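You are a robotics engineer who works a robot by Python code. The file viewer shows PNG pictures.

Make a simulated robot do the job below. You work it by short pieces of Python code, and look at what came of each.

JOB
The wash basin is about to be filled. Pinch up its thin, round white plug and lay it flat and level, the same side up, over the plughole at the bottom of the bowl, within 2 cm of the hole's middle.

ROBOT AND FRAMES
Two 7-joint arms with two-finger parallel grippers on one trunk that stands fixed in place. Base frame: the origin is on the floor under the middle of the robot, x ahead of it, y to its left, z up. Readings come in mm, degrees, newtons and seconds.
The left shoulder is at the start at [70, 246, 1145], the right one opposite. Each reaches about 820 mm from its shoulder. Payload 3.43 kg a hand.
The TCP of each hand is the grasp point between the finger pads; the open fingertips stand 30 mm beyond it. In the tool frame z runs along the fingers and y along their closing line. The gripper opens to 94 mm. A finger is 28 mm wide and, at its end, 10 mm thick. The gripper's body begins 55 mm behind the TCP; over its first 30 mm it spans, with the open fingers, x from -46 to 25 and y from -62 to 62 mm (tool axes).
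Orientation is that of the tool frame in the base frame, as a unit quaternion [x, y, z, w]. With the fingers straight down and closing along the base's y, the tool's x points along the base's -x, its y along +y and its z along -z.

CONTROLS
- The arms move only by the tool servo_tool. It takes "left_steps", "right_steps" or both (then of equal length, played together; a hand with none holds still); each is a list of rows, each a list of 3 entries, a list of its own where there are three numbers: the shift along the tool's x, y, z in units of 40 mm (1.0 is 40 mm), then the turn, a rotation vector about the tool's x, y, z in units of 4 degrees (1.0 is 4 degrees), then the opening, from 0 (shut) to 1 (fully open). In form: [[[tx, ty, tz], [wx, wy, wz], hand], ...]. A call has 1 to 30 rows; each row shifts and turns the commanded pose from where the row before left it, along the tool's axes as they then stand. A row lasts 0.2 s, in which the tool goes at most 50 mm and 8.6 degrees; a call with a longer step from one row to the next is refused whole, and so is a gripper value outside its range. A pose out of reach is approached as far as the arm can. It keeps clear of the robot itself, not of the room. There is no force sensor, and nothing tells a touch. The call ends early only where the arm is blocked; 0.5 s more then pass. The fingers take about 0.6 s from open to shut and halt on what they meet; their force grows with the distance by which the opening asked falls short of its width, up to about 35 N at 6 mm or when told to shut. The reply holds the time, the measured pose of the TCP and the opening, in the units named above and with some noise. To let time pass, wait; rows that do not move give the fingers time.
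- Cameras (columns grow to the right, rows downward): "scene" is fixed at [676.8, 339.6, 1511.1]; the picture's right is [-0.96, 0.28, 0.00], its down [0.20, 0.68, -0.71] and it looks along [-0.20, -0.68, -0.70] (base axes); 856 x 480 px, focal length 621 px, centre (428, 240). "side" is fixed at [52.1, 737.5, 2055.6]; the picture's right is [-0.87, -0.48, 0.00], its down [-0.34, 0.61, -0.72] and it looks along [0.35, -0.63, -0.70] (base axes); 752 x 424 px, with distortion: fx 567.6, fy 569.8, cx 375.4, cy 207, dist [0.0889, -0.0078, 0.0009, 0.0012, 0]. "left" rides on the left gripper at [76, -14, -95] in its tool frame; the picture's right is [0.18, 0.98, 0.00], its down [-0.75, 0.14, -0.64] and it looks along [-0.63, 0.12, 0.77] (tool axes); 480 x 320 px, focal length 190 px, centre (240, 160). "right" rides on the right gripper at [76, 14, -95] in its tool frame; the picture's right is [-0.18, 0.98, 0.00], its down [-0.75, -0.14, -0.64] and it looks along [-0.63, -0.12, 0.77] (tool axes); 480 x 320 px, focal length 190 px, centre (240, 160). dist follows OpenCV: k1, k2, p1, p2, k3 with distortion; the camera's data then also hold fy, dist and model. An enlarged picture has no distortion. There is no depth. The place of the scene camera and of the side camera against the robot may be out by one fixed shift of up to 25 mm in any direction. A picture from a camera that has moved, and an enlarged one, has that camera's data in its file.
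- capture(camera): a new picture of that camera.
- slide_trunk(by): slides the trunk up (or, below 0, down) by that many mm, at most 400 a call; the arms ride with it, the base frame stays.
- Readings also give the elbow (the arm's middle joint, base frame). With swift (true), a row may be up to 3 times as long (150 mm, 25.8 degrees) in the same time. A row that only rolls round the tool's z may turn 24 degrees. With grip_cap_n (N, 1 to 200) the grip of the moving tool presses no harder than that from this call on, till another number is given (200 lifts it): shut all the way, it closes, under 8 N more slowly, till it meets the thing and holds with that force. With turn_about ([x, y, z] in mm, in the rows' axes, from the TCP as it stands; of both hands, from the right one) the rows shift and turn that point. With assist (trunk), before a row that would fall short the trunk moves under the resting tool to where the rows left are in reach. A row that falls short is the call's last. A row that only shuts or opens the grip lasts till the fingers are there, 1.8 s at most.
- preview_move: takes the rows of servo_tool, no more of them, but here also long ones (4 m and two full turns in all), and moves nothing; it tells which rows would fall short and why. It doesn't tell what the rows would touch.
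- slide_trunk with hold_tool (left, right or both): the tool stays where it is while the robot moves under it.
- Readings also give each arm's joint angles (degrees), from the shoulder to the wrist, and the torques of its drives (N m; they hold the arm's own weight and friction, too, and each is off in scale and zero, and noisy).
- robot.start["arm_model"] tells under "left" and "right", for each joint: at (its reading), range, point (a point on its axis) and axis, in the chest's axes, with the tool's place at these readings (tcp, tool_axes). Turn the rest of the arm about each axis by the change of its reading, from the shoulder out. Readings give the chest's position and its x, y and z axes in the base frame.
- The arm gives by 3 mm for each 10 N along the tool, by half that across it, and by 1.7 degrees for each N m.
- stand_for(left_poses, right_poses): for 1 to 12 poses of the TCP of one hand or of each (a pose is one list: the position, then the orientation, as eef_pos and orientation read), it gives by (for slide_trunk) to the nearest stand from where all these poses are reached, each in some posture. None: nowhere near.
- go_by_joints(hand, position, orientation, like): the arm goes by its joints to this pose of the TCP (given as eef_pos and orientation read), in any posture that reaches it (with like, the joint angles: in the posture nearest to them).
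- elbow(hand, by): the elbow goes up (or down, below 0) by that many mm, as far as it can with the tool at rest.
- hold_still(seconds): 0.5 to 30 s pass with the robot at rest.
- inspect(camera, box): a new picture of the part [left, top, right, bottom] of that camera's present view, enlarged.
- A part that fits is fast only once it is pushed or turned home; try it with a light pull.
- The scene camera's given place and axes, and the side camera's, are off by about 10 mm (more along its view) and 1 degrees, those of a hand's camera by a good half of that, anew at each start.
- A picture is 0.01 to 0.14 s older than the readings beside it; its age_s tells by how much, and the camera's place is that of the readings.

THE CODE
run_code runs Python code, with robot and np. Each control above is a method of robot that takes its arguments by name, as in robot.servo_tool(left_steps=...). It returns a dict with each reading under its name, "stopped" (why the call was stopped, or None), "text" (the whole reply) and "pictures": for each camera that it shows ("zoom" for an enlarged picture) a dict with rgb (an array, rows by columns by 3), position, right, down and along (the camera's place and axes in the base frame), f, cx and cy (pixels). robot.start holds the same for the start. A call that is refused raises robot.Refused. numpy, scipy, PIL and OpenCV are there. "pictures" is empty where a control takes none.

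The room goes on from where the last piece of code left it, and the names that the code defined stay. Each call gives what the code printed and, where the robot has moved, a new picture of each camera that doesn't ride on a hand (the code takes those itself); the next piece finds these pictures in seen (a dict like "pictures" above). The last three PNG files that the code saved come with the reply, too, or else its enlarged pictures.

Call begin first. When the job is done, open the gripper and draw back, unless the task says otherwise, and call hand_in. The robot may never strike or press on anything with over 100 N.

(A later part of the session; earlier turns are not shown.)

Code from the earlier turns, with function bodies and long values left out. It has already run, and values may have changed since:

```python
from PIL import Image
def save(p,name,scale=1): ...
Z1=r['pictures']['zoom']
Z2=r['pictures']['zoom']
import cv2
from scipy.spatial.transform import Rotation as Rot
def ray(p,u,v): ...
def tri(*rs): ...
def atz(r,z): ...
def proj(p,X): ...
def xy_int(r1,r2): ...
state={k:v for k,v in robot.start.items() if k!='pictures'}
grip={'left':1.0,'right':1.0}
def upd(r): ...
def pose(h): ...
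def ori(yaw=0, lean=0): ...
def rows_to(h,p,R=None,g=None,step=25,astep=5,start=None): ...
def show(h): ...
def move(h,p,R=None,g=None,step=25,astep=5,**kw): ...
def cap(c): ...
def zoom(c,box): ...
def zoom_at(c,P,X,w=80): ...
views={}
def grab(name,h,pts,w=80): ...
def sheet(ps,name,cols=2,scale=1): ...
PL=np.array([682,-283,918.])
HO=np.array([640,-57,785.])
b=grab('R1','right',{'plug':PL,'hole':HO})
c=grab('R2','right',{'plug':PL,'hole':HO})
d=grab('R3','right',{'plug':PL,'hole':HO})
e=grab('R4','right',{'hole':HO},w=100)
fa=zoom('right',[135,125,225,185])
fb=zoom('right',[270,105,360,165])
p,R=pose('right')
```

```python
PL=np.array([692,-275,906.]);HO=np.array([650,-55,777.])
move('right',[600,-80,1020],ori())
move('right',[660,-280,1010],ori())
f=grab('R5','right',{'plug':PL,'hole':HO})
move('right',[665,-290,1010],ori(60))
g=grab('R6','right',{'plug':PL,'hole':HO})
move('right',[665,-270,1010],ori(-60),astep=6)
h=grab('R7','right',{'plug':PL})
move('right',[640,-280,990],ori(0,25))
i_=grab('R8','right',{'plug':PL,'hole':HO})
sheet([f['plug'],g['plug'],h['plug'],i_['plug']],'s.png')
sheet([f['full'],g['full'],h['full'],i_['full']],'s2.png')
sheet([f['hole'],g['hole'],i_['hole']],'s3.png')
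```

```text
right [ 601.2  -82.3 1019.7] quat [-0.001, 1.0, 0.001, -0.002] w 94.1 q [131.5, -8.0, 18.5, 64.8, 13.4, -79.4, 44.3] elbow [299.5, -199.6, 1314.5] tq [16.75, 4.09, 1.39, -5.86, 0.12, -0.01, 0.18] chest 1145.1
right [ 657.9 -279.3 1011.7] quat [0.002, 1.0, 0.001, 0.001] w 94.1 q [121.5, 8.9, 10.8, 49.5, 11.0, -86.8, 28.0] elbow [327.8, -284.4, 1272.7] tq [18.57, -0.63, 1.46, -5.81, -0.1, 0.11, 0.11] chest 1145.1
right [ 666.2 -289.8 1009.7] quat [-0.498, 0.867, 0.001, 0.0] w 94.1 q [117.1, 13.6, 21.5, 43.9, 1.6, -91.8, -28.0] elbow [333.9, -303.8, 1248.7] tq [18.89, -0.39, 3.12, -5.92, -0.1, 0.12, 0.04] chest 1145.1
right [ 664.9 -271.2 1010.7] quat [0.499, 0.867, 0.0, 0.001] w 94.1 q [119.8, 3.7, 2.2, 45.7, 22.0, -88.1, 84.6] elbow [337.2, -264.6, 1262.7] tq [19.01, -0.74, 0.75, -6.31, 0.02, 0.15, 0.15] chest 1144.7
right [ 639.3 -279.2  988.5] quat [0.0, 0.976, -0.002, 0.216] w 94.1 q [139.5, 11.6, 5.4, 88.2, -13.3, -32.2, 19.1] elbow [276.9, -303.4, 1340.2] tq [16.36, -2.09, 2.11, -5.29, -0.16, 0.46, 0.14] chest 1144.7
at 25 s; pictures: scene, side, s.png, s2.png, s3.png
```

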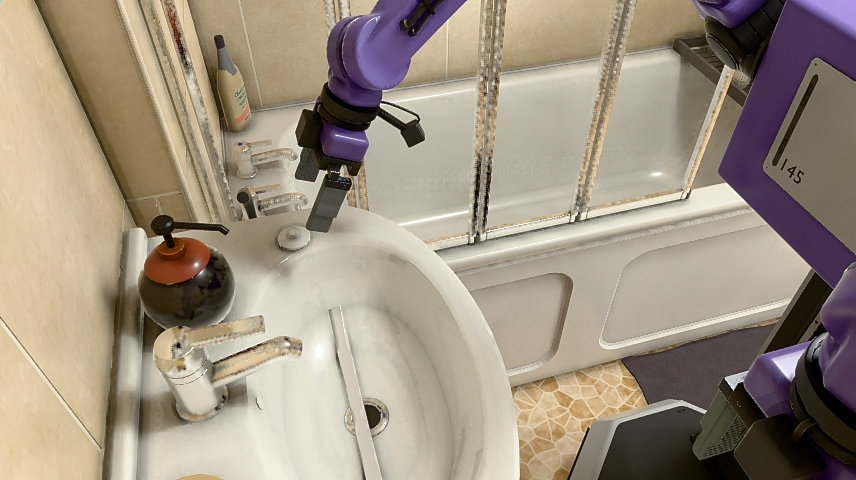

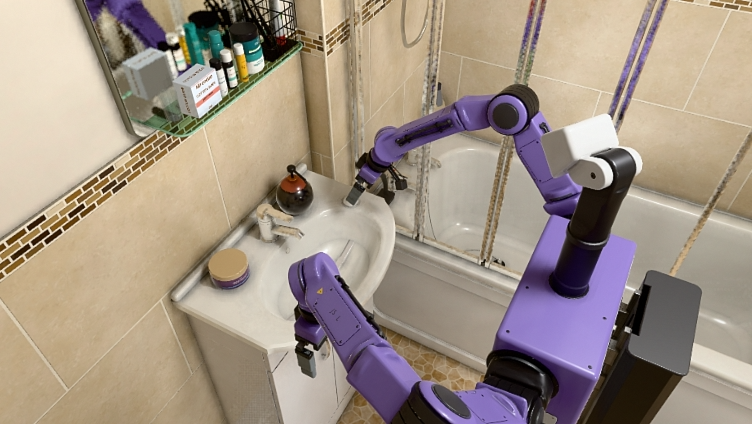

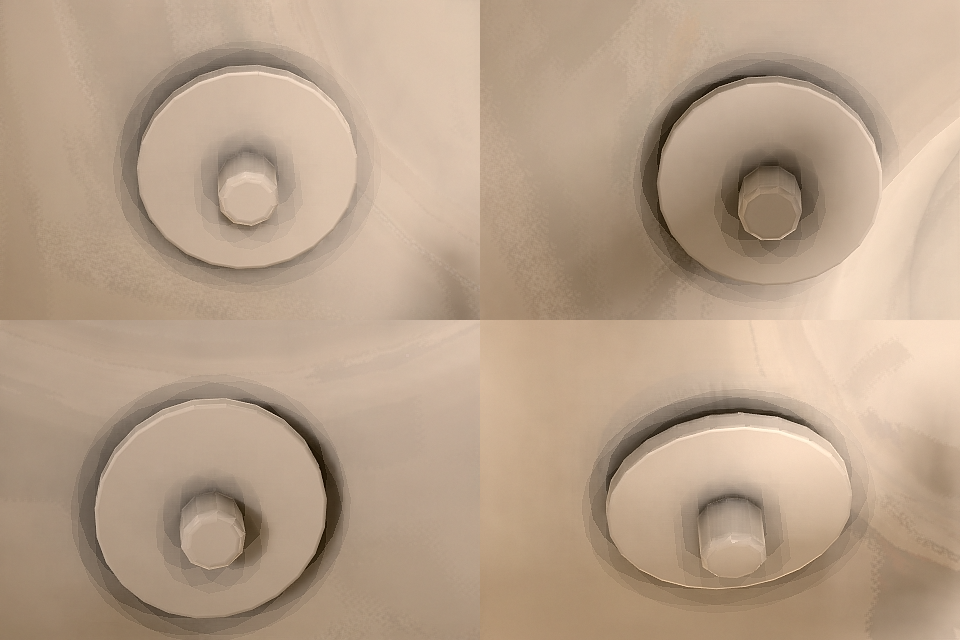

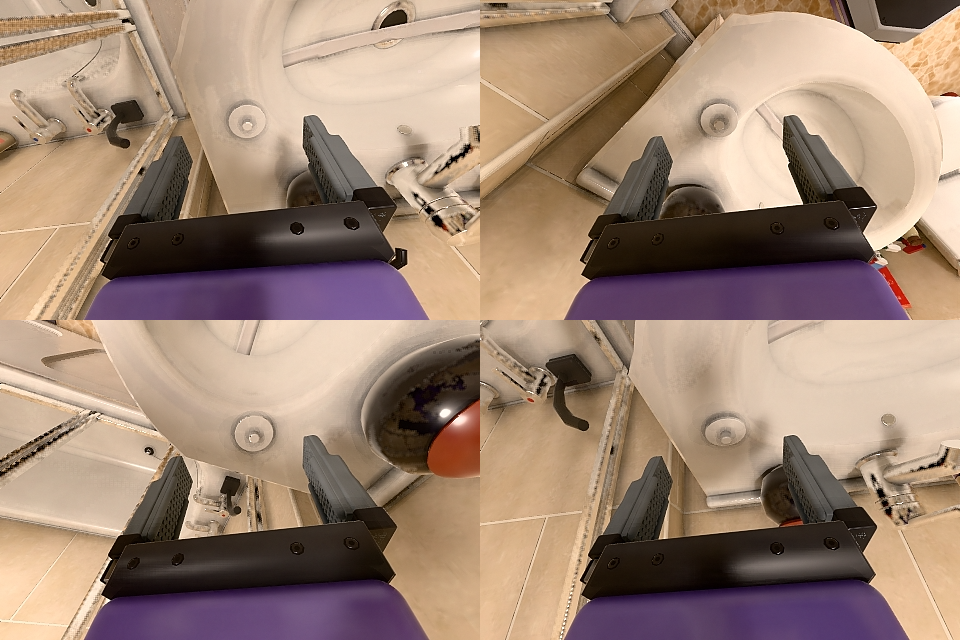

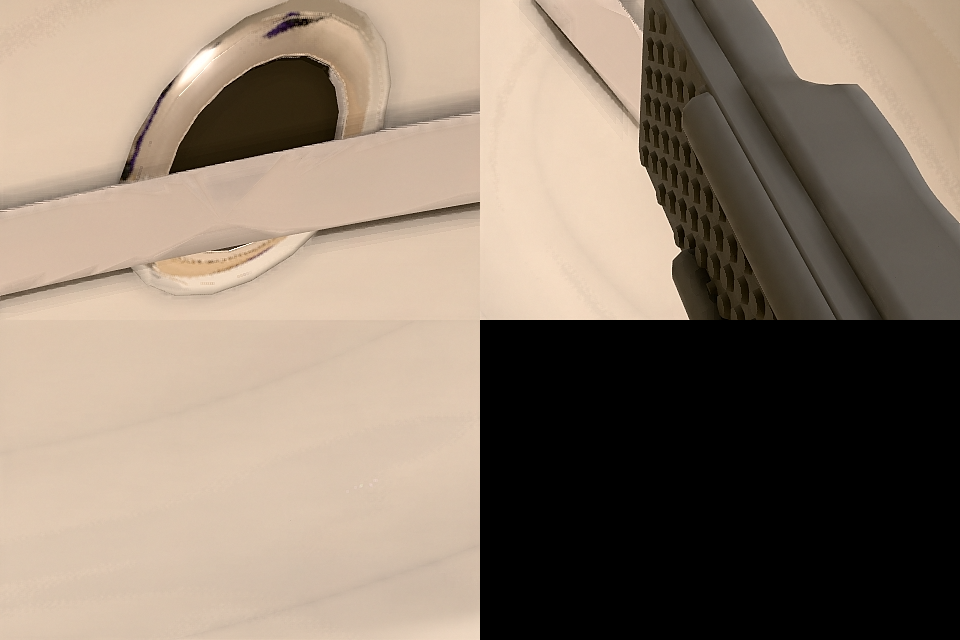

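```python
from scipy.optimize import least_squares
def corr(P,ps,c):
    p,R=ps; Q=dict(P)
    Q['position']=np.array(P['position'])+R.apply(c[:3])
    dR=R*Rot.from_rotvec(np.radians(c[3:6]))*R.inv()
    for k in('right','down','along'): Q[k]=dR.apply(np.array(P[k]))
    return Q
H=lambda L:[(u/2,v/2) for u,v in L]
knob={'R1':(283,200),'R3':(295,168),'R4':(212.5,223.5),'R5':(247,200),'R6':(290,214),'R7':(212,224),'R8':(252,237)}
disc={'R1':[(196,182),(368,178),(282,261),(282,98)],
'R4':H([(222,283),(330,221),(590,266),(700,330),(755,415),(600,469),(290,372)]),
'R5':[(138,172),(356,170),(247,267),(247,73)],'R6':[(179,185),(401,182),(290,284),(290,83)],
'R7':[(96,190),(326,185),(212,298),(210,86)],'R8':[(128,185),(371,178),(250,268),(248,108)]}
ring={'R1':[(280,82),(333,140),(122,222),(175,316),(190,120)],'R2':[(152,195),(242,95),(336,160),(225,287)],
'R3':[(160,190),(245,88),(340,160),(248,266)],'R4':H([(305,360),(500,176),(697,335),(500,545),(355,232),(650,240)]),
'R5':[(388,70),(122,180),(190,295),(185,60)]}
def res(x):
    c=x[:6];pc=x[6:9];kh=x[9];pr=x[10];hc=x[11:14];hr=x[14];o=[]
    for n,uv in knob.items():
        Q=corr(views[n]['plug'],views[n]['pose'],c); oo,dd=ray(Q,*uv); o+=list(np.cross(pc+[0,0,kh]-oo,dd))
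    for n,L in disc.items():
        Q=corr(views[n]['plug'],views[n]['pose'],c)
        for uv in L:
            rr=ray(Q,*uv); o.append((np.linalg.norm(atz(rr,pc[2])-pc)-pr)*abs(rr[1][2])**.5)
    for n,L in ring.items():
        Q=corr(views[n]['hole'],views[n]['pose'],c)
        for uv in L: o.append(0.7*(np.linalg.norm(atz(ray(Q,*uv),hc[2])-hc)-hr))
    o+=list(c[:3]/5*0.4)+list(c[3:]/0.6*0.4)
    return np.array(o)
s=least_squares(res,np.r_[np.zeros(6),PL,10,23,HO,30])
cov=np.linalg.inv(s.jac.T@s.jac)*np.mean(s.fun**2)*1.3
print(s.x,'\n',np.sqrt(np.diag(cov)),'\n',np.sqrt(np.mean(s.fun**2)))
CR=s.x[:6].copy()
p,R=views['R4']['pose']
for sy in (-47,47):
    for sx in (-14,14):
        X=p+R.apply([sx,sy,30]); print(sx,sy,proj(corr(fa if sy<0 else fb,(p,R),CR),X)*2)
for nm,uv1,uv2 in (('far',(617,392),(347,440)),('near',(498,115),(360,125))):
    for F,uv,sy in ((fa,uv1,-47),(fb,uv2,47)):
        o,dd=ray(corr(F,(p,R),CR),uv[0]/2,uv[1]/2); o=R.inv().apply(o-p);dd=R.inv().apply(dd)
        print(nm,o+dd*(sy-o[1])/dd[1],o+dd*(30-o[2])/dd[2])
```

```text
[  12.15   -1.14   -0.      0.12   -0.35   -0.75  683.06 -274.77  908.01
    8.7    21.75  640.08  -55.85  778.77   28.59] 
 [0.59 0.58 1.1  0.12 0.15 0.09 0.22 0.23 0.82 0.31 0.12 0.73 0.44 1.48
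 0.16] 
 0.4212722558689815
-14 -47 [607.68 394.69]
14 -47 [481.06 111.61]
-14 47 [331.48 450.79]
14 47 [345.15 125.97]
far [-15.26 -47.    31.8 ] [-13.84 -46.15  30.  ]
far [-9.89 47.   25.88] [-13.14  48.13  30.  ]
near [ 12.14 -47.    32.37] [ 13.51 -45.88  30.  ]
near [15.98 47.   26.39] [13.91 47.99 30.  ]
at 25 s; pictures: none, as the robot has not moved
```

```python
def res2(x):
    o=list(res(x)); p,R=views['R4']['pose']
    for sx,uv1,uv2 in ((-13.7,(617,392),(347,440)),(13.7,(498,115),(360,125))):
        for F,uv,sy in ((fa,uv1,-47),(fb,uv2,47)):
            oo,dd=ray(corr(F,(p,R),x[:6]),uv[0]/2,uv[1]/2)
            o+=list(np.cross(p+R.apply([sx,sy,30])-oo,dd))
    return np.array(o)
s=least_squares(res2,s.x); print(s.x,np.sqrt(np.mean(s.fun**2)))
CR=s.x[:6].copy(); PL=s.x[6:9].copy(); HO=s.x[11:14].copy()
def V(n,k='full'): return corr(views[n][k],views[n]['pose'],CR)
print('spout tip',tri(ray(V('R1'),430,109),ray(V('R3'),253,194),ray(V('R5'),476,127)))
print('spout tip',tri(ray(V('R1'),430,109),ray(V('R3'),253,194)))
print('overflow',tri(ray(V('R1'),382,118.5),ray(V('R3'),254,180)))
print('strip R end',tri(ray(V('R1'),284,60),ray(V('R2'),221,100),ray(V('R3'),158,128),ray(V('R4'),130,146)))
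print('strip L end',tri(ray(V('R2'),413,69),ray(V('R3'),344,98),ray(V('R4'),386,110)))
# strip edges near hole, on the hole's plane
for n,pts in (('R1',[(220,208),(230,278)]),('R2',[(245,196),(235,254)]),('R3',[(245,181),(243,238)]),('R4',[(250,188),(252,247)]),('R5',[(240,160),(225,252)])):
    print(n,V(n)['position'],[atz(ray(V(n,'hole'),*uv),HO[2]) for uv in pts])
# scene cam correction check
Sx=seen['scene']
print('scene plug',atz(ray(Z1,429,236),908),'hole',atz(ray(Z2,413,238),779))
for uv in((465,400),(490,380),(512,390)): print(uv,atz(ray(Sx,*uv),915))
```

```text
[  12.32   -2.07   -0.42   -0.01   -0.35   -0.81  683.07 -275.06  908.01
    8.7    21.78  639.64  -55.96  779.76   28.56] 0.4229424653589968
spout tip (array([704.33, -53.62, 945.04]), [1.5, 1.6, 2.6])
spout tip (array([702.35, -53.62, 945.3 ]), [0.5, 0.5])
overflow (array([757.2 , -54.8 , 867.89]), [0.8, 0.8])
strip R end (array([ 646.35, -215.27,  813.53]), [0.8, 0.6, 0.9, 1.1])
strip L end (array([644.02, 107.07, 823.17]), [1.4, 1.9, 0.6])
R1 [ 554.18 -277.1  1175.64] [array([639.97, -57.84, 779.76]), array([659.36, -50.04, 779.76])]
R2 [ 511.98 -156.1  1154.65] [array([640.55, -54.01, 779.76]), array([658.27, -56.36, 779.76])]
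R3 [ 493.16  -34.8  1115.05] [array([638.47, -57.23, 779.76]), array([657.04, -61.1 , 779.76])]
R4 [ 520.68  -41.   1025.39] [array([640.25, -56.72, 779.76]), array([659.55, -59.2 , 779.76])]
R5 [ 571.87 -264.42 1106.99] [array([640.02, -57.32, 779.76]), array([659.5 , -54.76, 779.76])]
scene plug [ 683.16 -301.23  908.  ] hole [638.06 -78.05 779.  ]
(465, 400) [538.87   9.32 915.  ]
(490, 380) [504.2   -6.66 915.  ]
(512, 390) [485.46  12.01 915.  ]
at 25 s; pictures: none, as the robot has not moved
```

```python
G=ori(90)
print(robot.stand_for(right_poses=[list(map(float,[683,-275,938]))+G.as_quat().tolist(),[640.,-56.,818.]+G.as_quat().tolist()])['text'])
rows=rows_to('right',[675,-275,1000],G,step=40,astep=8)
rows+=rows_to('right',[615,-56,1000],G,step=100,start=(np.array([675,-275,1000.]),G))
rows+=rows_to('right',[615,-56,840],G,step=100,start=(np.array([615,-56,1000.]),G))
rows+=rows_to('right',[645,-56,815],G,step=100,start=(np.array([615,-56,840.]),G))
print(robot.preview_move(right_steps=rows)['text'])
move('right',[660,-280,1010],ori(0))
move('right',[683,-275,1000],G,g=0.45)
move('right',[683,-275,965],G,step=12)
upd(robot.hold_still(seconds=0.5)); show('right')
j=grab('R9','right',{'plug':PL},w=120)
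def tool_pt(X,ps): return ps[1].inv().apply(np.array(X)-ps[0])
def draw(P,pts,name,scale=2):
    im=cv2.resize(np.ascontiguousarray(P['rgb']),None,fx=scale,fy=scale,interpolation=cv2.INTER_CUBIC)
    for X in pts:
        u,v=proj(P,X)*scale; cv2.circle(im,(int(round(u)),int(round(v))),2,(255,0,0),-1)
    Image.fromarray(im).save(name)
def circ(c,r,n=24): return [np.array(c)+r*np.array([np.cos(t),np.sin(t),0]) for t in np.linspace(0,2*np.pi,n,endpoint=False)]
draw(V('R9','plug'),circ(PL,21.8)+[PL+[0,0,8.7]],'s.png')
save(j['full'],'r.png',2)
```

```text
by: None
every row is in reach
right [ 659.8 -279.  1011.1] quat [0.0, 1.0, 0.001, -0.001] w 94.1 q [120.6, 10.0, 13.4, 48.4, 8.5, -88.1, 29.1] elbow [329.6, -290.8, 1265.1] tq [18.46, -1.51, 2.32, -6.11, 0.02, -0.05, 0.19] chest 1144.7
right [ 684.9 -277.   999.5] quat [0.708, -0.706, -0.001, 0.001] w 42.8 q [108.7, 11.4, 29.4, 31.4, -1.6, -98.4, -55.4] elbow [352.0, -291.0, 1212.3] tq [19.41, -0.91, 2.97, -5.53, 0.03, -0.05, 0.06] chest 1144.7
right [ 682.3 -274.8  963.1] quat [-0.706, 0.709, -0.002, 0.001] w 42.8 q [107.9, 12.0, 27.9, 36.0, -4.2, -91.0, -56.8] elbow [352.6, -292.8, 1206.4] tq [20.14, -0.14, 2.69, -5.14, -0.11, 0.12, 0.05] chest 1144.7
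right [ 682.3 -274.8  963.1] quat [-0.706, 0.709, -0.002, 0.001] w 42.8 q [107.9, 12.0, 27.9, 36.1, -4.3, -90.9, -56.8] elbow [352.6, -292.8, 1206.4] tq [19.83, -0.17, 3.26, -5.12, -0.04, 0.05, 0.07] chest 1144.7
at 33 s; pictures: scene, side, s.png, r.png
```

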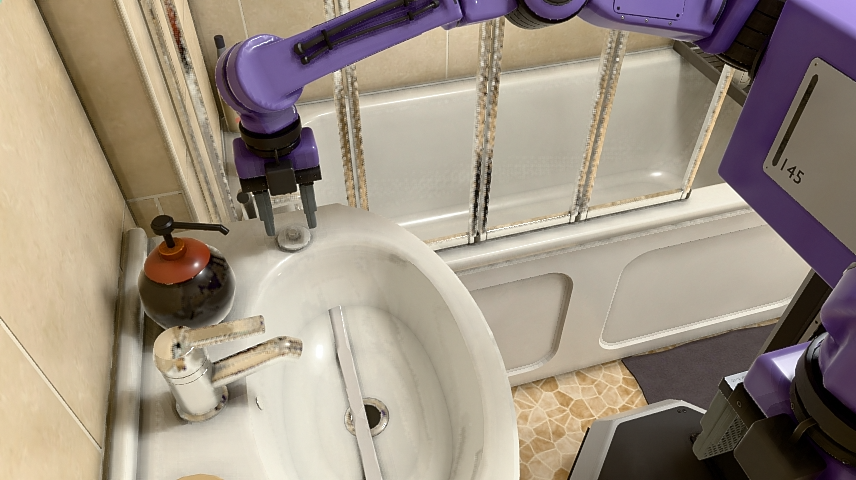

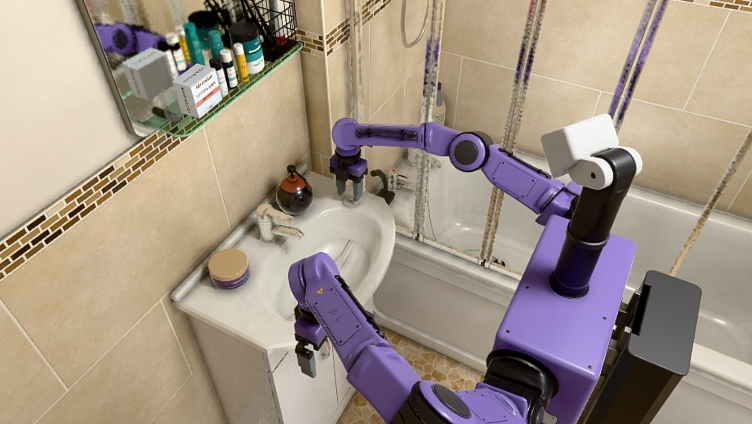

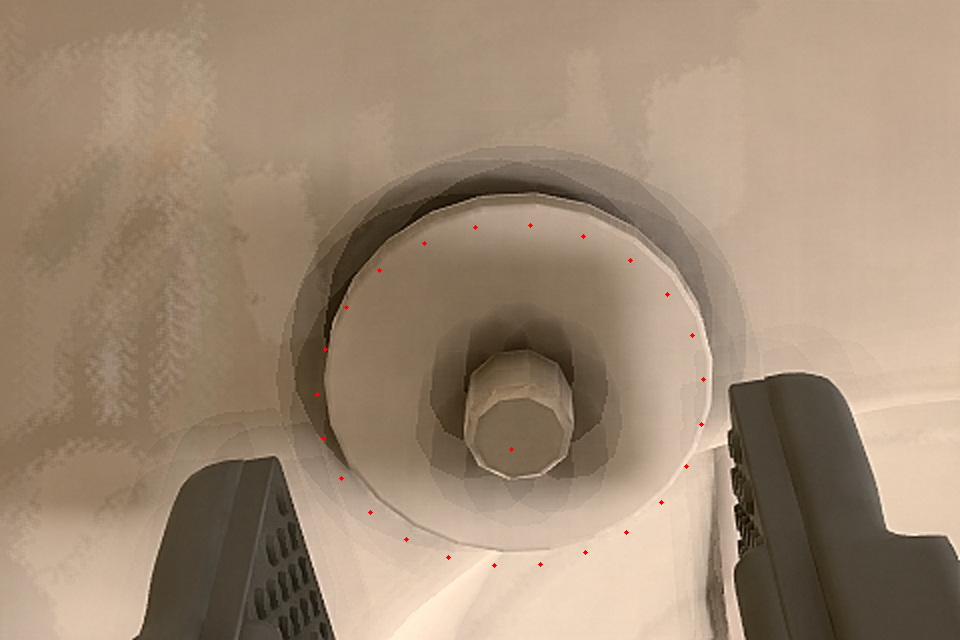

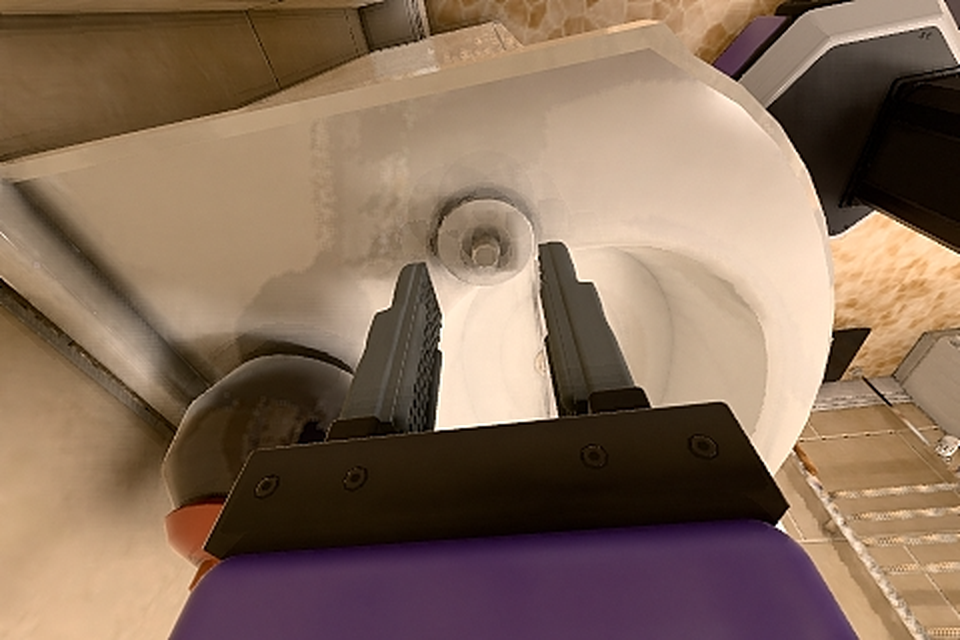

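```python
knob['R9']=(519/2,434/2); disc['R9']=H([(326,380),(712,365),(520,551),(520,199),(380,505),(660,500)])
def res3(x,verbose=False):
    c=x[:6];pc=x[6:9];kh=x[9];pr=x[10];hc=x[11:14];hr=x[14];o=[]
    nrm=np.array([x[15],x[16],1.]);nrm/=np.linalg.norm(nrm)
    for n,uv in knob.items():
        Q=corr(views[n]['plug'],views[n]['pose'],c); oo,dd=ray(Q,*uv); e_=np.cross(dd,np.cross(pc+nrm*kh-oo,dd)); o+=list(e_)
        if verbose: print(n,e_)
    for n,L in disc.items():
        Q=corr(views[n]['plug'],views[n]['pose'],c)
        for uv in L:
            oo,dd=ray(Q,*uv); X=oo+dd*((pc-oo)@nrm)/(dd@nrm); o.append((np.linalg.norm(X-pc)-pr)*abs(dd[2])**.5)
    for n,L in ring.items():
        Q=corr(views[n]['hole'],views[n]['pose'],c)
        for uv in L: o.append(0.7*(np.linalg.norm(atz(ray(Q,*uv),hc[2])-hc)-hr))
    o+=list(c[:3]/5*0.4)+list(c[3:]/0.6*0.4)
    p,R=views['R4']['pose']
    for sx,uv1,uv2 in ((-13.7,(617,392),(347,440)),(13.7,(498,115),(360,125))):
        for F,uv,sy in ((fa,uv1,-47),(fb,uv2,47)):
            oo,dd=ray(corr(F,(p,R),x[:6]),uv[0]/2,uv[1]/2)
            o+=list(np.cross(p+R.apply([sx,sy,30])-oo,dd))
    return np.array(o)
s3=least_squares(res3,np.r_[s.x,0,0]); print(s3.x,np.degrees(s3.x[15:]),np.sqrt(np.mean(s3.fun**2))); res3(s3.x,True)
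Q=views['R9']['plug']; ps=views['R9']['pose']
for n in views:
    if n[0]=='R':
        Q=views[n]['full']; ps=views[n]['pose']; print(n,tool_pt(Q['position'],ps),ps[1].inv().apply(Q['along'])*100)
for P_ in ([683.,-275.,938.],[640.,-56.,818.]):
    print(robot.stand_for(right_poses=[P_+G.as_quat().tolist()]))
```

```text
[  11.54   -2.32   -0.57    0.04   -0.14   -0.71  682.95 -275.79  907.74
    8.77   21.72  639.39  -56.66  779.47   28.53   -0.01    0.01] [-0.35  0.51] 0.5006227625711624
R1 [-0.07  0.34 -0.03]
R3 [ 0.85 -0.65  1.57]
R4 [-0.45  0.06 -0.82]
R5 [-0.63  0.22 -0.38]
R6 [-0.71 -0.62 -0.53]
R7 [ 0.52 -0.18  0.22]
R8 [-0.26  0.78 -0.41]
R9 [0.46 0.59 0.38]
R1 [ 75.16  17.05 -94.55] [-63.16 -12.1   76.58]
R2 [ 75.56  15.06 -95.68] [-63.2  -11.8   76.59]
R3 [ 76.14  16.25 -93.89] [-63.14 -11.86  76.62]
R4 [ 74.18  14.65 -96.05] [-63.08 -11.86  76.69]
R5 [ 73.58  16.8  -95.01] [-63.13 -11.97  76.62]
R6 [ 73.1   13.51 -94.95] [-63.14 -11.67  76.67]
R7 [ 77.27  16.51 -94.32] [-62.98 -11.67  76.81]
R8 [ 74.49  15.49 -94.74] [-63.05 -11.71  76.73]
R9 [ 73.9   14.48 -95.86] [-63.14 -11.79  76.64]
{'stopped': None, 'text': 'by: None', 'by': None, 'pictures': {}}
{'stopped': None, 'text': 'by: None', 'by': None, 'pictures': {}}
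at 33 s; pictures: scene, side
```

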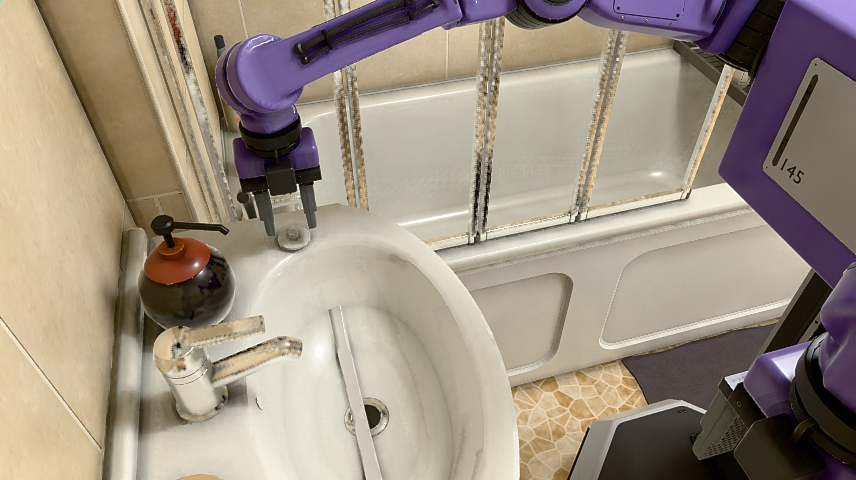

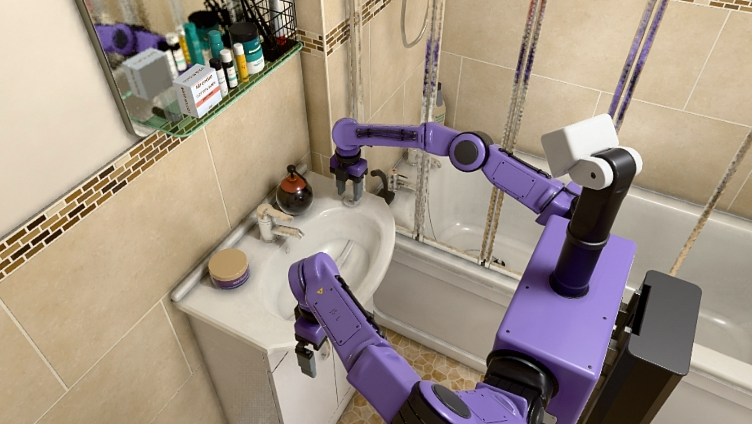

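```python
corr_cam=corr
m_al=np.array([-63.13,-11.8,76.65]);m_al/=np.linalg.norm(m_al)
Q=views['R9']['full'];ps=views['R9']['pose']
m_r=ps[1].inv().apply(Q['right']);m_r-=m_al*(m_r@m_al);m_r/=np.linalg.norm(m_r);m_d=np.cross(m_al,m_r)
def corr_tcp(P,ps,c):
    p,R=ps;Q=dict(P);Q['position']=p+R.apply(np.array([76,14,-95])+c[:3]);RR=R*Rot.from_rotvec(np.radians(c[3:6]))
    Q['right']=RR.apply(m_r);Q['down']=RR.apply(m_d);Q['along']=RR.apply(m_al);return Q
corr=corr_tcp
s4=least_squares(res3,np.r_[s.x,0,0]); print(s4.x,np.degrees(s4.x[15:]),np.sqrt(np.mean(s4.fun**2))); _=res3(s4.x,True)
corr=corr_cam
for k in range(3):
    r=robot.capture(camera='right'); print(r['pictures']['right']['position'], [k for k in r])
```

```text
[   9.69   -0.39   -4.08    0.21    0.49   -0.31  681.72 -277.79  908.41
    9.5    21.87  636.9   -57.96  780.63   28.58   -0.      0.01] [-0.19  0.61] 0.3923061418868035
R1 [0.21 0.39 0.1 ]
R3 [0.7  0.23 0.36]
R4 [-0.26 -0.13 -0.1 ]
R5 [0.23 0.25 0.11]
R6 [-0.02 -0.73 -0.32]
R7 [ 0.13  0.78 -0.33]
R8 [-0.06 -0.17 -0.06]
R9 [-0.33  0.44  0.22]
[ 667.1 -348.5 1059. ] ['stopped', 'text', 'taken', 'pictures']
[ 667.1 -348.5 1059. ] ['stopped', 'text', 'taken', 'pictures']
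[ 667.1 -348.5 1059. ] ['stopped', 'text', 'taken', 'pictures']
at 33 s; pictures: none, as the robot has not moved
```

```python
CT=s4.x[:6].copy(); CC=s3.x[:6].copy()
move('right',[682.3,-277,948],G,g=0.32,step=8)
k=grab('R10','right',{'plug':PL},w=110)
save(k['plug'],'s.png',2)
zs=zoom('scene',[244,195,344,255]); save(zs,'z.png')
```

```text
right [ 681.5 -275.9  948.3] quat [0.709, -0.705, -0.001, 0.002] w 29.6 q [105.7, 11.8, 28.0, 34.5, -4.2, -90.6, -58.1] elbow [354.4, -292.5, 1201.1] tq [19.62, -0.76, 2.94, -5.49, 0.05, -0.07, 0.14] chest 1144.7
at 34 s; pictures: scene, side, s.png, z.png
```

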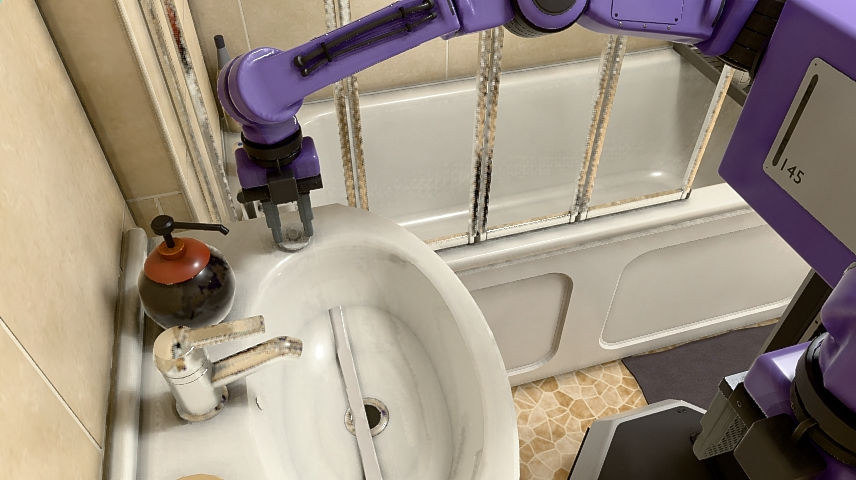

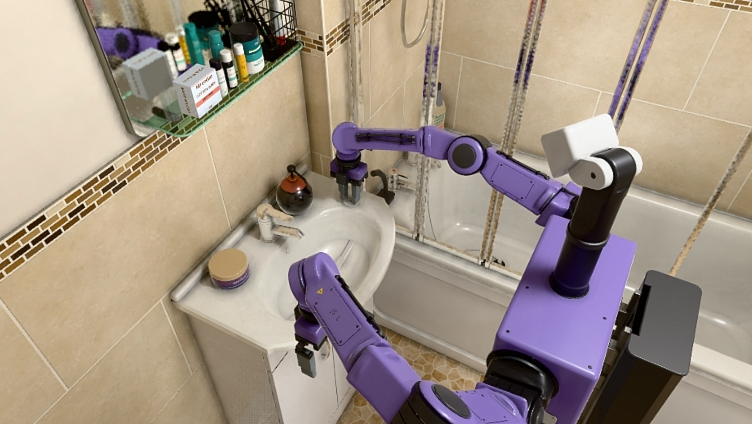

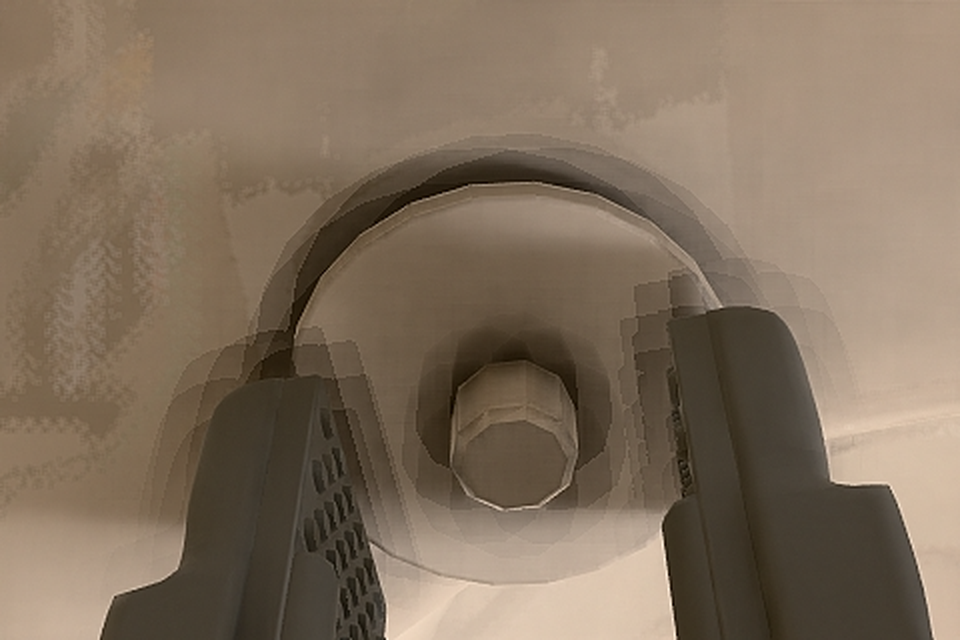

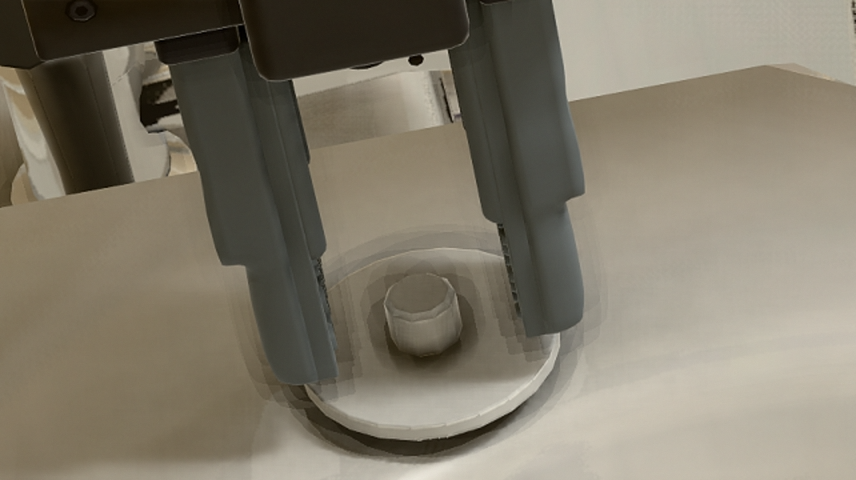

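```python
p,R=pose('right'); w=state['right_grip_width']/2
def shifted(P,pairs):
    # shift camera so that known points fall on their pixels
    sh=[]
    for X,uv in pairs:
        o,dd=ray(P,*uv); v=X-o; sh.append(v-dd*(v@dd))
    Q=dict(P);Q['position']=np.array(P['position'])+np.mean(sh,0); print('shift',np.array(sh)); return Q
Zs=shifted(zs,[(p+R.apply([-13.7,-w,30]),(335,378)),(p+R.apply([-13.7,w,30]),(525,337))])
Hc=shifted(corr_tcp(k['plug'],(p,R),CT),[(p+R.apply([13.7,-w,30]),(323/2,376/2)),(p+R.apply([13.7,w,30]),(669/2,320/2))])
X,e_=tri(ray(Zs,420,294),ray(Hc,514/2,461/2)); print('knob top',X,e_,tool_pt(X,(p,R)))
X2,e_=tri(ray(Zs,429,333),ray(Hc,512/2,390/2)); print('disc',X2,e_,tool_pt(X2,(p,R)))
```

```text
shift [[ -2.93  11.09 -11.81]
 [ -0.94  11.42 -12.04]]
shift [[-0.37 -0.04 -0.1 ]
 [ 1.07  0.05  0.  ]]
knob top [ 681.28 -277.77  918.48] [0.3, 0.3] [ 1.83  0.1  29.82]
disc [ 681.16 -279.09  908.01] [0.3, 0.3] [ 3.14  0.18 40.29]
at 34 s; pictures: none, as the robot has not moved
```

```python
move('right',[681.4,-277.8,939.8],G,step=4)
upd(robot.hold_still(seconds=0.5)); show('right')
save(zoom('scene',[244,195,344,255]),'z.png')
```

```text
right [ 681.4 -278.2  941.5] quat [-0.706, 0.709, 0.001, 0.004] w 29.6 q [106.0, 12.6, 27.5, 36.5, -5.2, -87.7, -58.7] elbow [349.6, -296.9, 1198.3] tq [20.23, 0.15, 3.35, -5.23, -0.08, 0.14, 0.09] chest 1144.7
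right [ 681.5 -277.9  941.1] quat [-0.706, 0.709, 0.001, 0.004] w 29.6 q [106.0, 12.6, 27.5, 36.6, -5.2, -87.7, -58.7] elbow [349.6, -296.9, 1198.3] tq [19.66, -0.74, 2.79, -5.87, -0.03, 0.05, 0.11] chest 1144.7
at 35 s; pictures: scene, side, z.png
```

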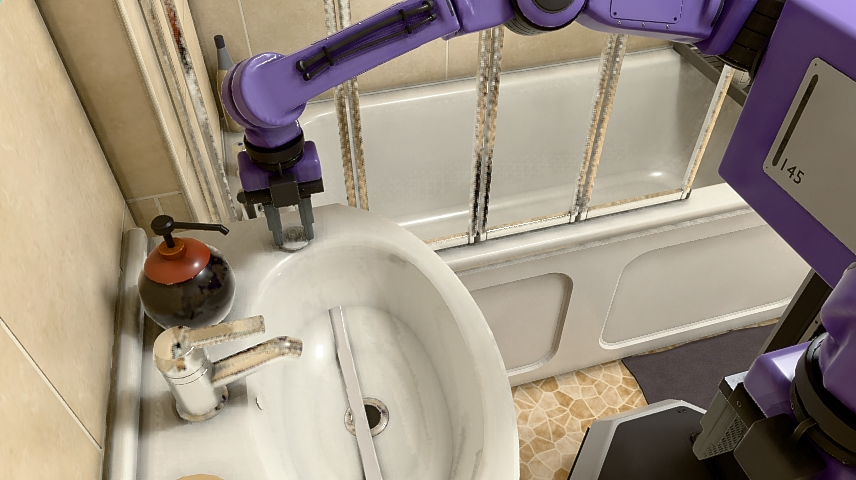

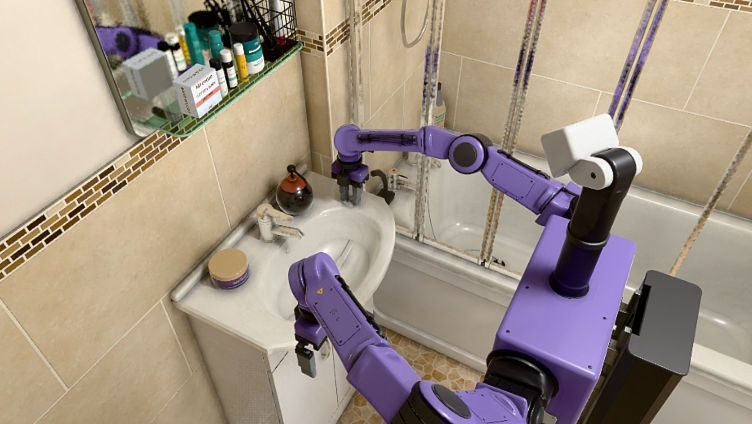

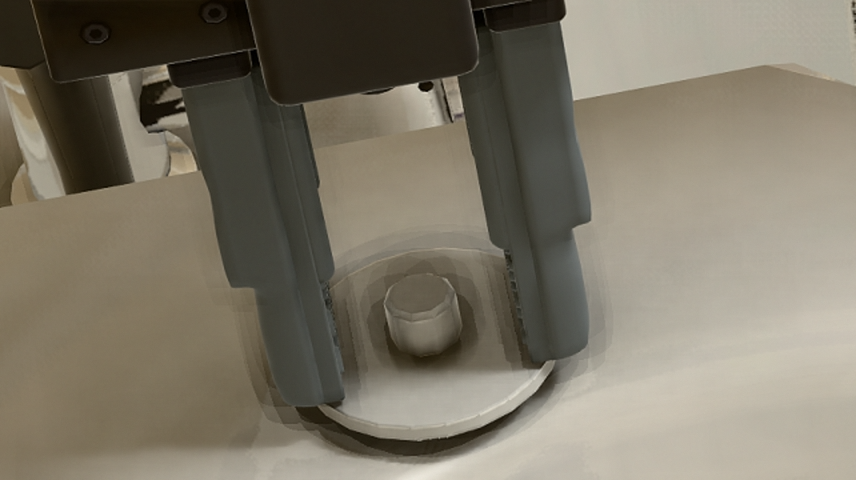

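```python
move('right',[681.5,-277.9,940.0],G,step=4)
r=upd(robot.servo_tool(right_steps=[[[0,0,0],[0,0,0],0.0]]*3,grip_cap_n=15)); grip['right']=0.0
upd(robot.hold_still(seconds=0.6)); show('right'); PICK=pose('right')
save(zoom('scene',[244,195,344,255]),'z.png')
k2=grab('R11','right',{'plug':PL},w=110); save(k2['plug'],'s.png',2)
```

```text
right [ 680.5 -277.3  941. ] quat [0.709, -0.705, 0.002, 0.0] w 29.6 q [105.7, 12.3, 27.5, 36.1, -5.2, -88.1, -58.9] elbow [351.5, -293.5, 1196.9] tq [18.97, -0.75, 2.77, -5.07, -0.13, -0.03, 0.12] chest 1144.7
right [ 680.6 -277.   941. ] quat [0.709, -0.705, 0.002, 0.0] w 10.7 q [105.7, 12.2, 27.5, 35.9, -5.2, -88.2, -58.8] elbow [351.4, -293.2, 1197.7] tq [19.94, -0.6, 3.17, -5.23, -0.04, 0.11, 0.09] chest 1144.7
at 38 s; pictures: scene, side, z.png, s.png
```

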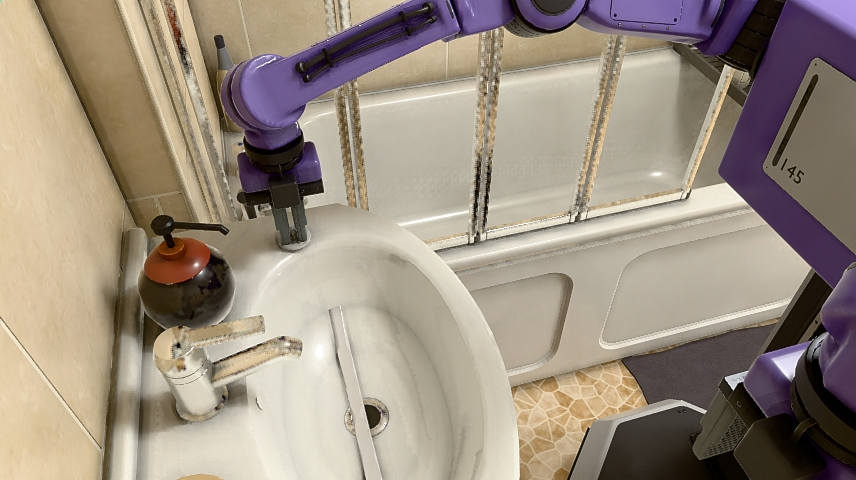

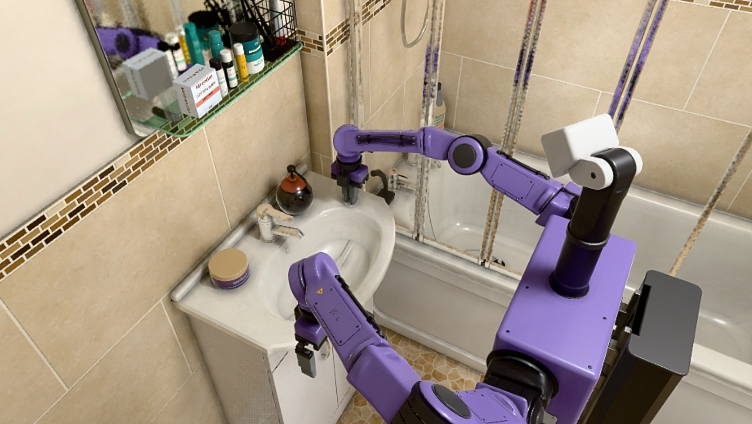

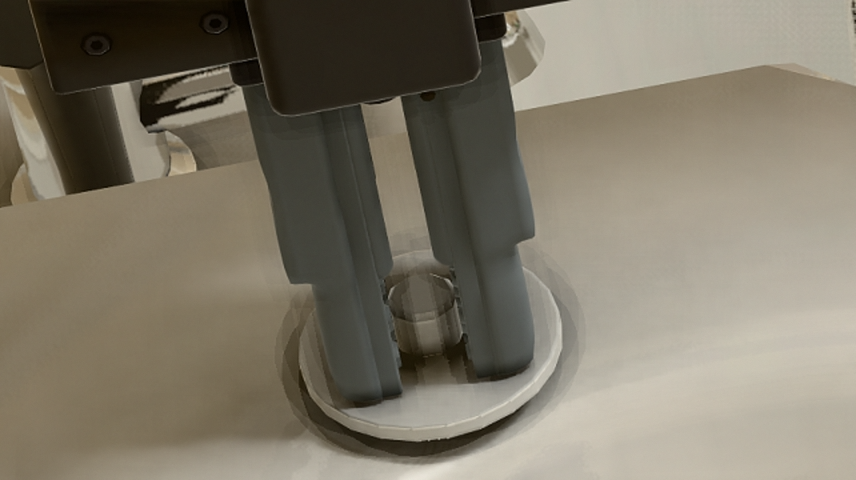

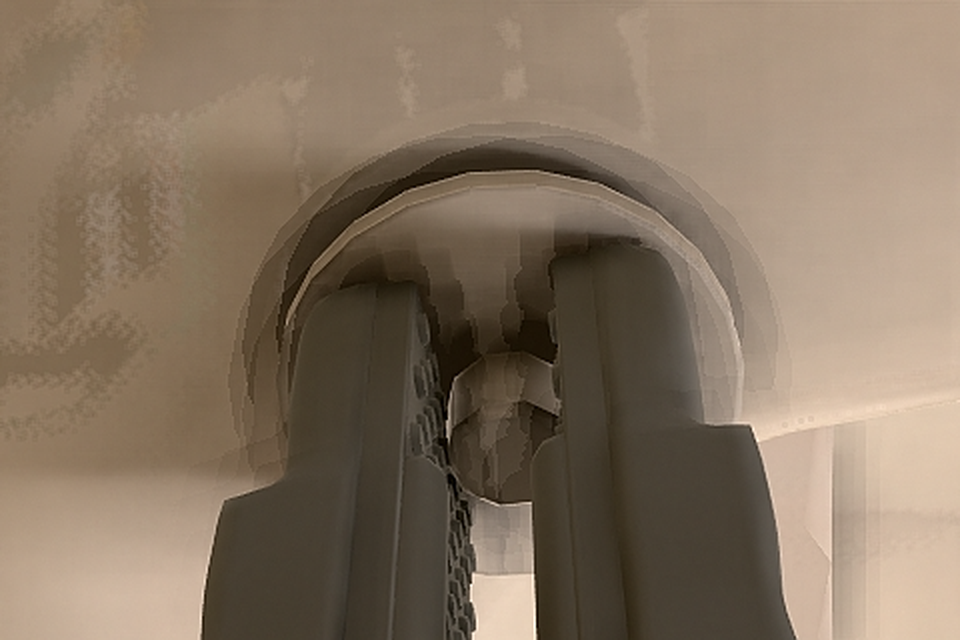

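```python
move('right',[680.6,-277,951],G,step=4)
move('right',[678,-277,985],G,step=10)
save(zoom('scene',[240,170,340,230]),'z.png')
k3=zoom('right',[186,100,296,173]); save(k3,'s.png',2)
```

```text
right [ 681.8 -276.6  949.5] quat [-0.706, 0.708, 0.002, -0.001] w 10.7 q [106.0, 12.0, 27.7, 34.8, -4.1, -90.6, -57.7] elbow [347.2, -292.0, 1200.2] tq [19.67, -1.06, 3.36, -5.45, 0.02, 0.01, 0.18] chest 1144.7
right [ 676.9 -278.5  985.5] quat [-0.707, 0.708, -0.002, 0.001] w 10.7 q [110.5, 14.5, 31.2, 39.4, -7.7, -92.3, -55.0] elbow [345.0, -303.7, 1225.4] tq [20.27, 0.04, 3.6, -5.02, 0.04, -0.01, 0.2] chest 1149.2
at 40 s; pictures: scene, side, z.png, s.png
```

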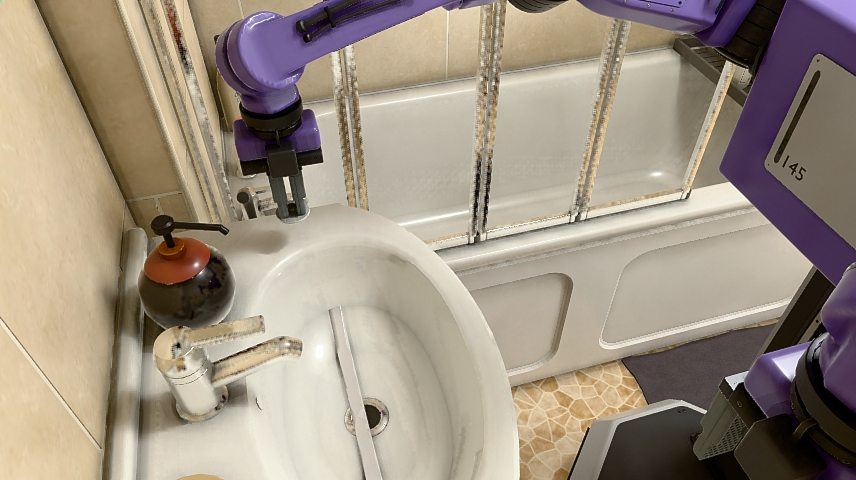

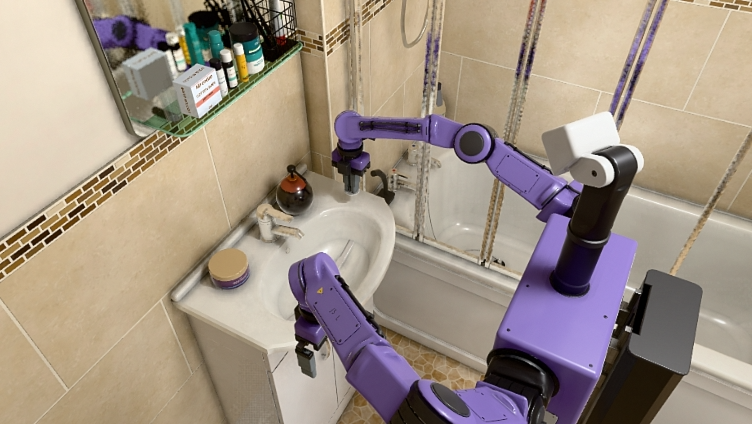

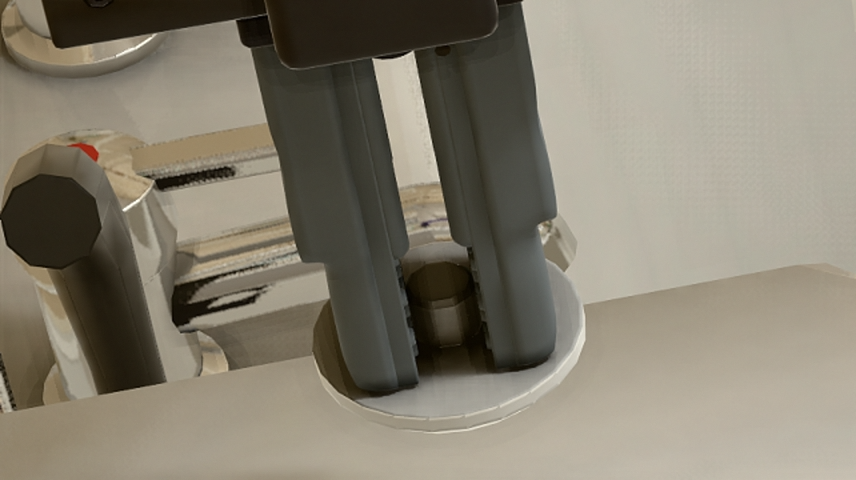

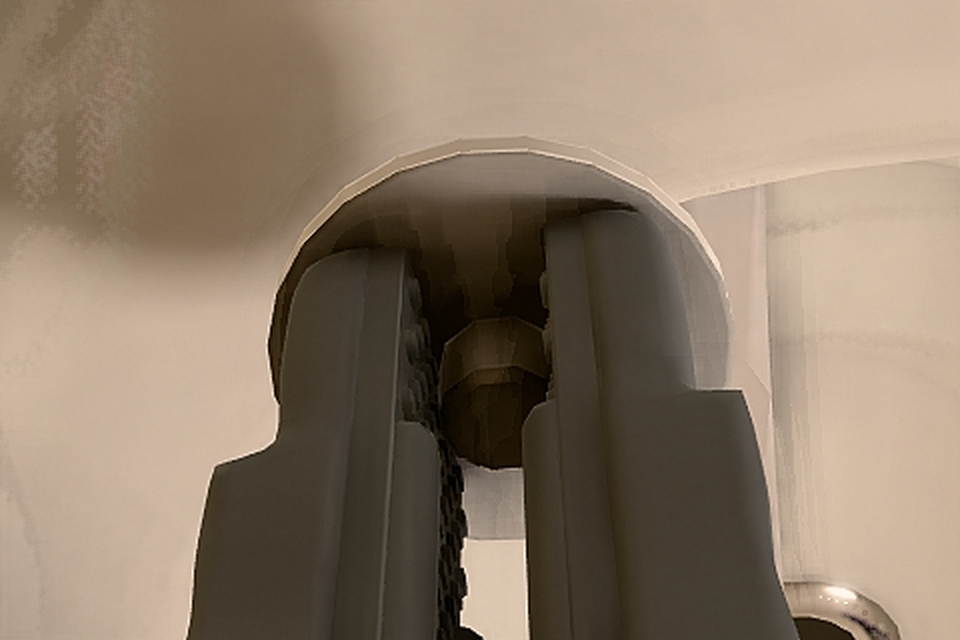

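```python
move('right',[620,-200,985],G,step=15)
move('right',[620,-60,960],G,step=15)
move('right',[622,-58,870],G,step=12)
m=grab('R12','right',{'hole':HO},w=130); save(m['hole'],'s.png',2); save(m['full'],'r.png',2)
save(zoom('scene',[250,230,530,470]),'z.png')
```

```text
right [ 621.7 -199.2  985.7] quat [-0.707, 0.707, 0.0, -0.003] w 10.7 q [123.7, 13.6, 29.0, 66.6, -11.9, -79.1, -45.7] elbow [321.5, -302.8, 1289.2] tq [18.62, 0.4, 4.53, -4.72, -0.13, 0.13, 0.06] chest 1149.2
right [618.5 -61.2 959.9] quat [0.709, -0.705, -0.003, 0.0] w 10.7 q [116.6, -3.1, 32.6, 56.2, -7.2, -79.5, -36.7] elbow [338.3, -216.4, 1255.3] tq [18.08, 2.17, 3.93, -5.38, -0.04, 0.1, 0.14] chest 1149.2
right [622.  -56.9 871.1] quat [-0.706, 0.709, -0.002, 0.004] w 10.7 q [105.9, -6.3, 29.3, 51.0, -11.1, -70.8, -39.3] elbow [351.3, -202.1, 1202.0] tq [18.14, 1.42, 3.26, -5.06, -0.11, 0.16, 0.1] chest 1149.2
at 47 s; pictures: scene, side, s.png, r.png, z.png
```

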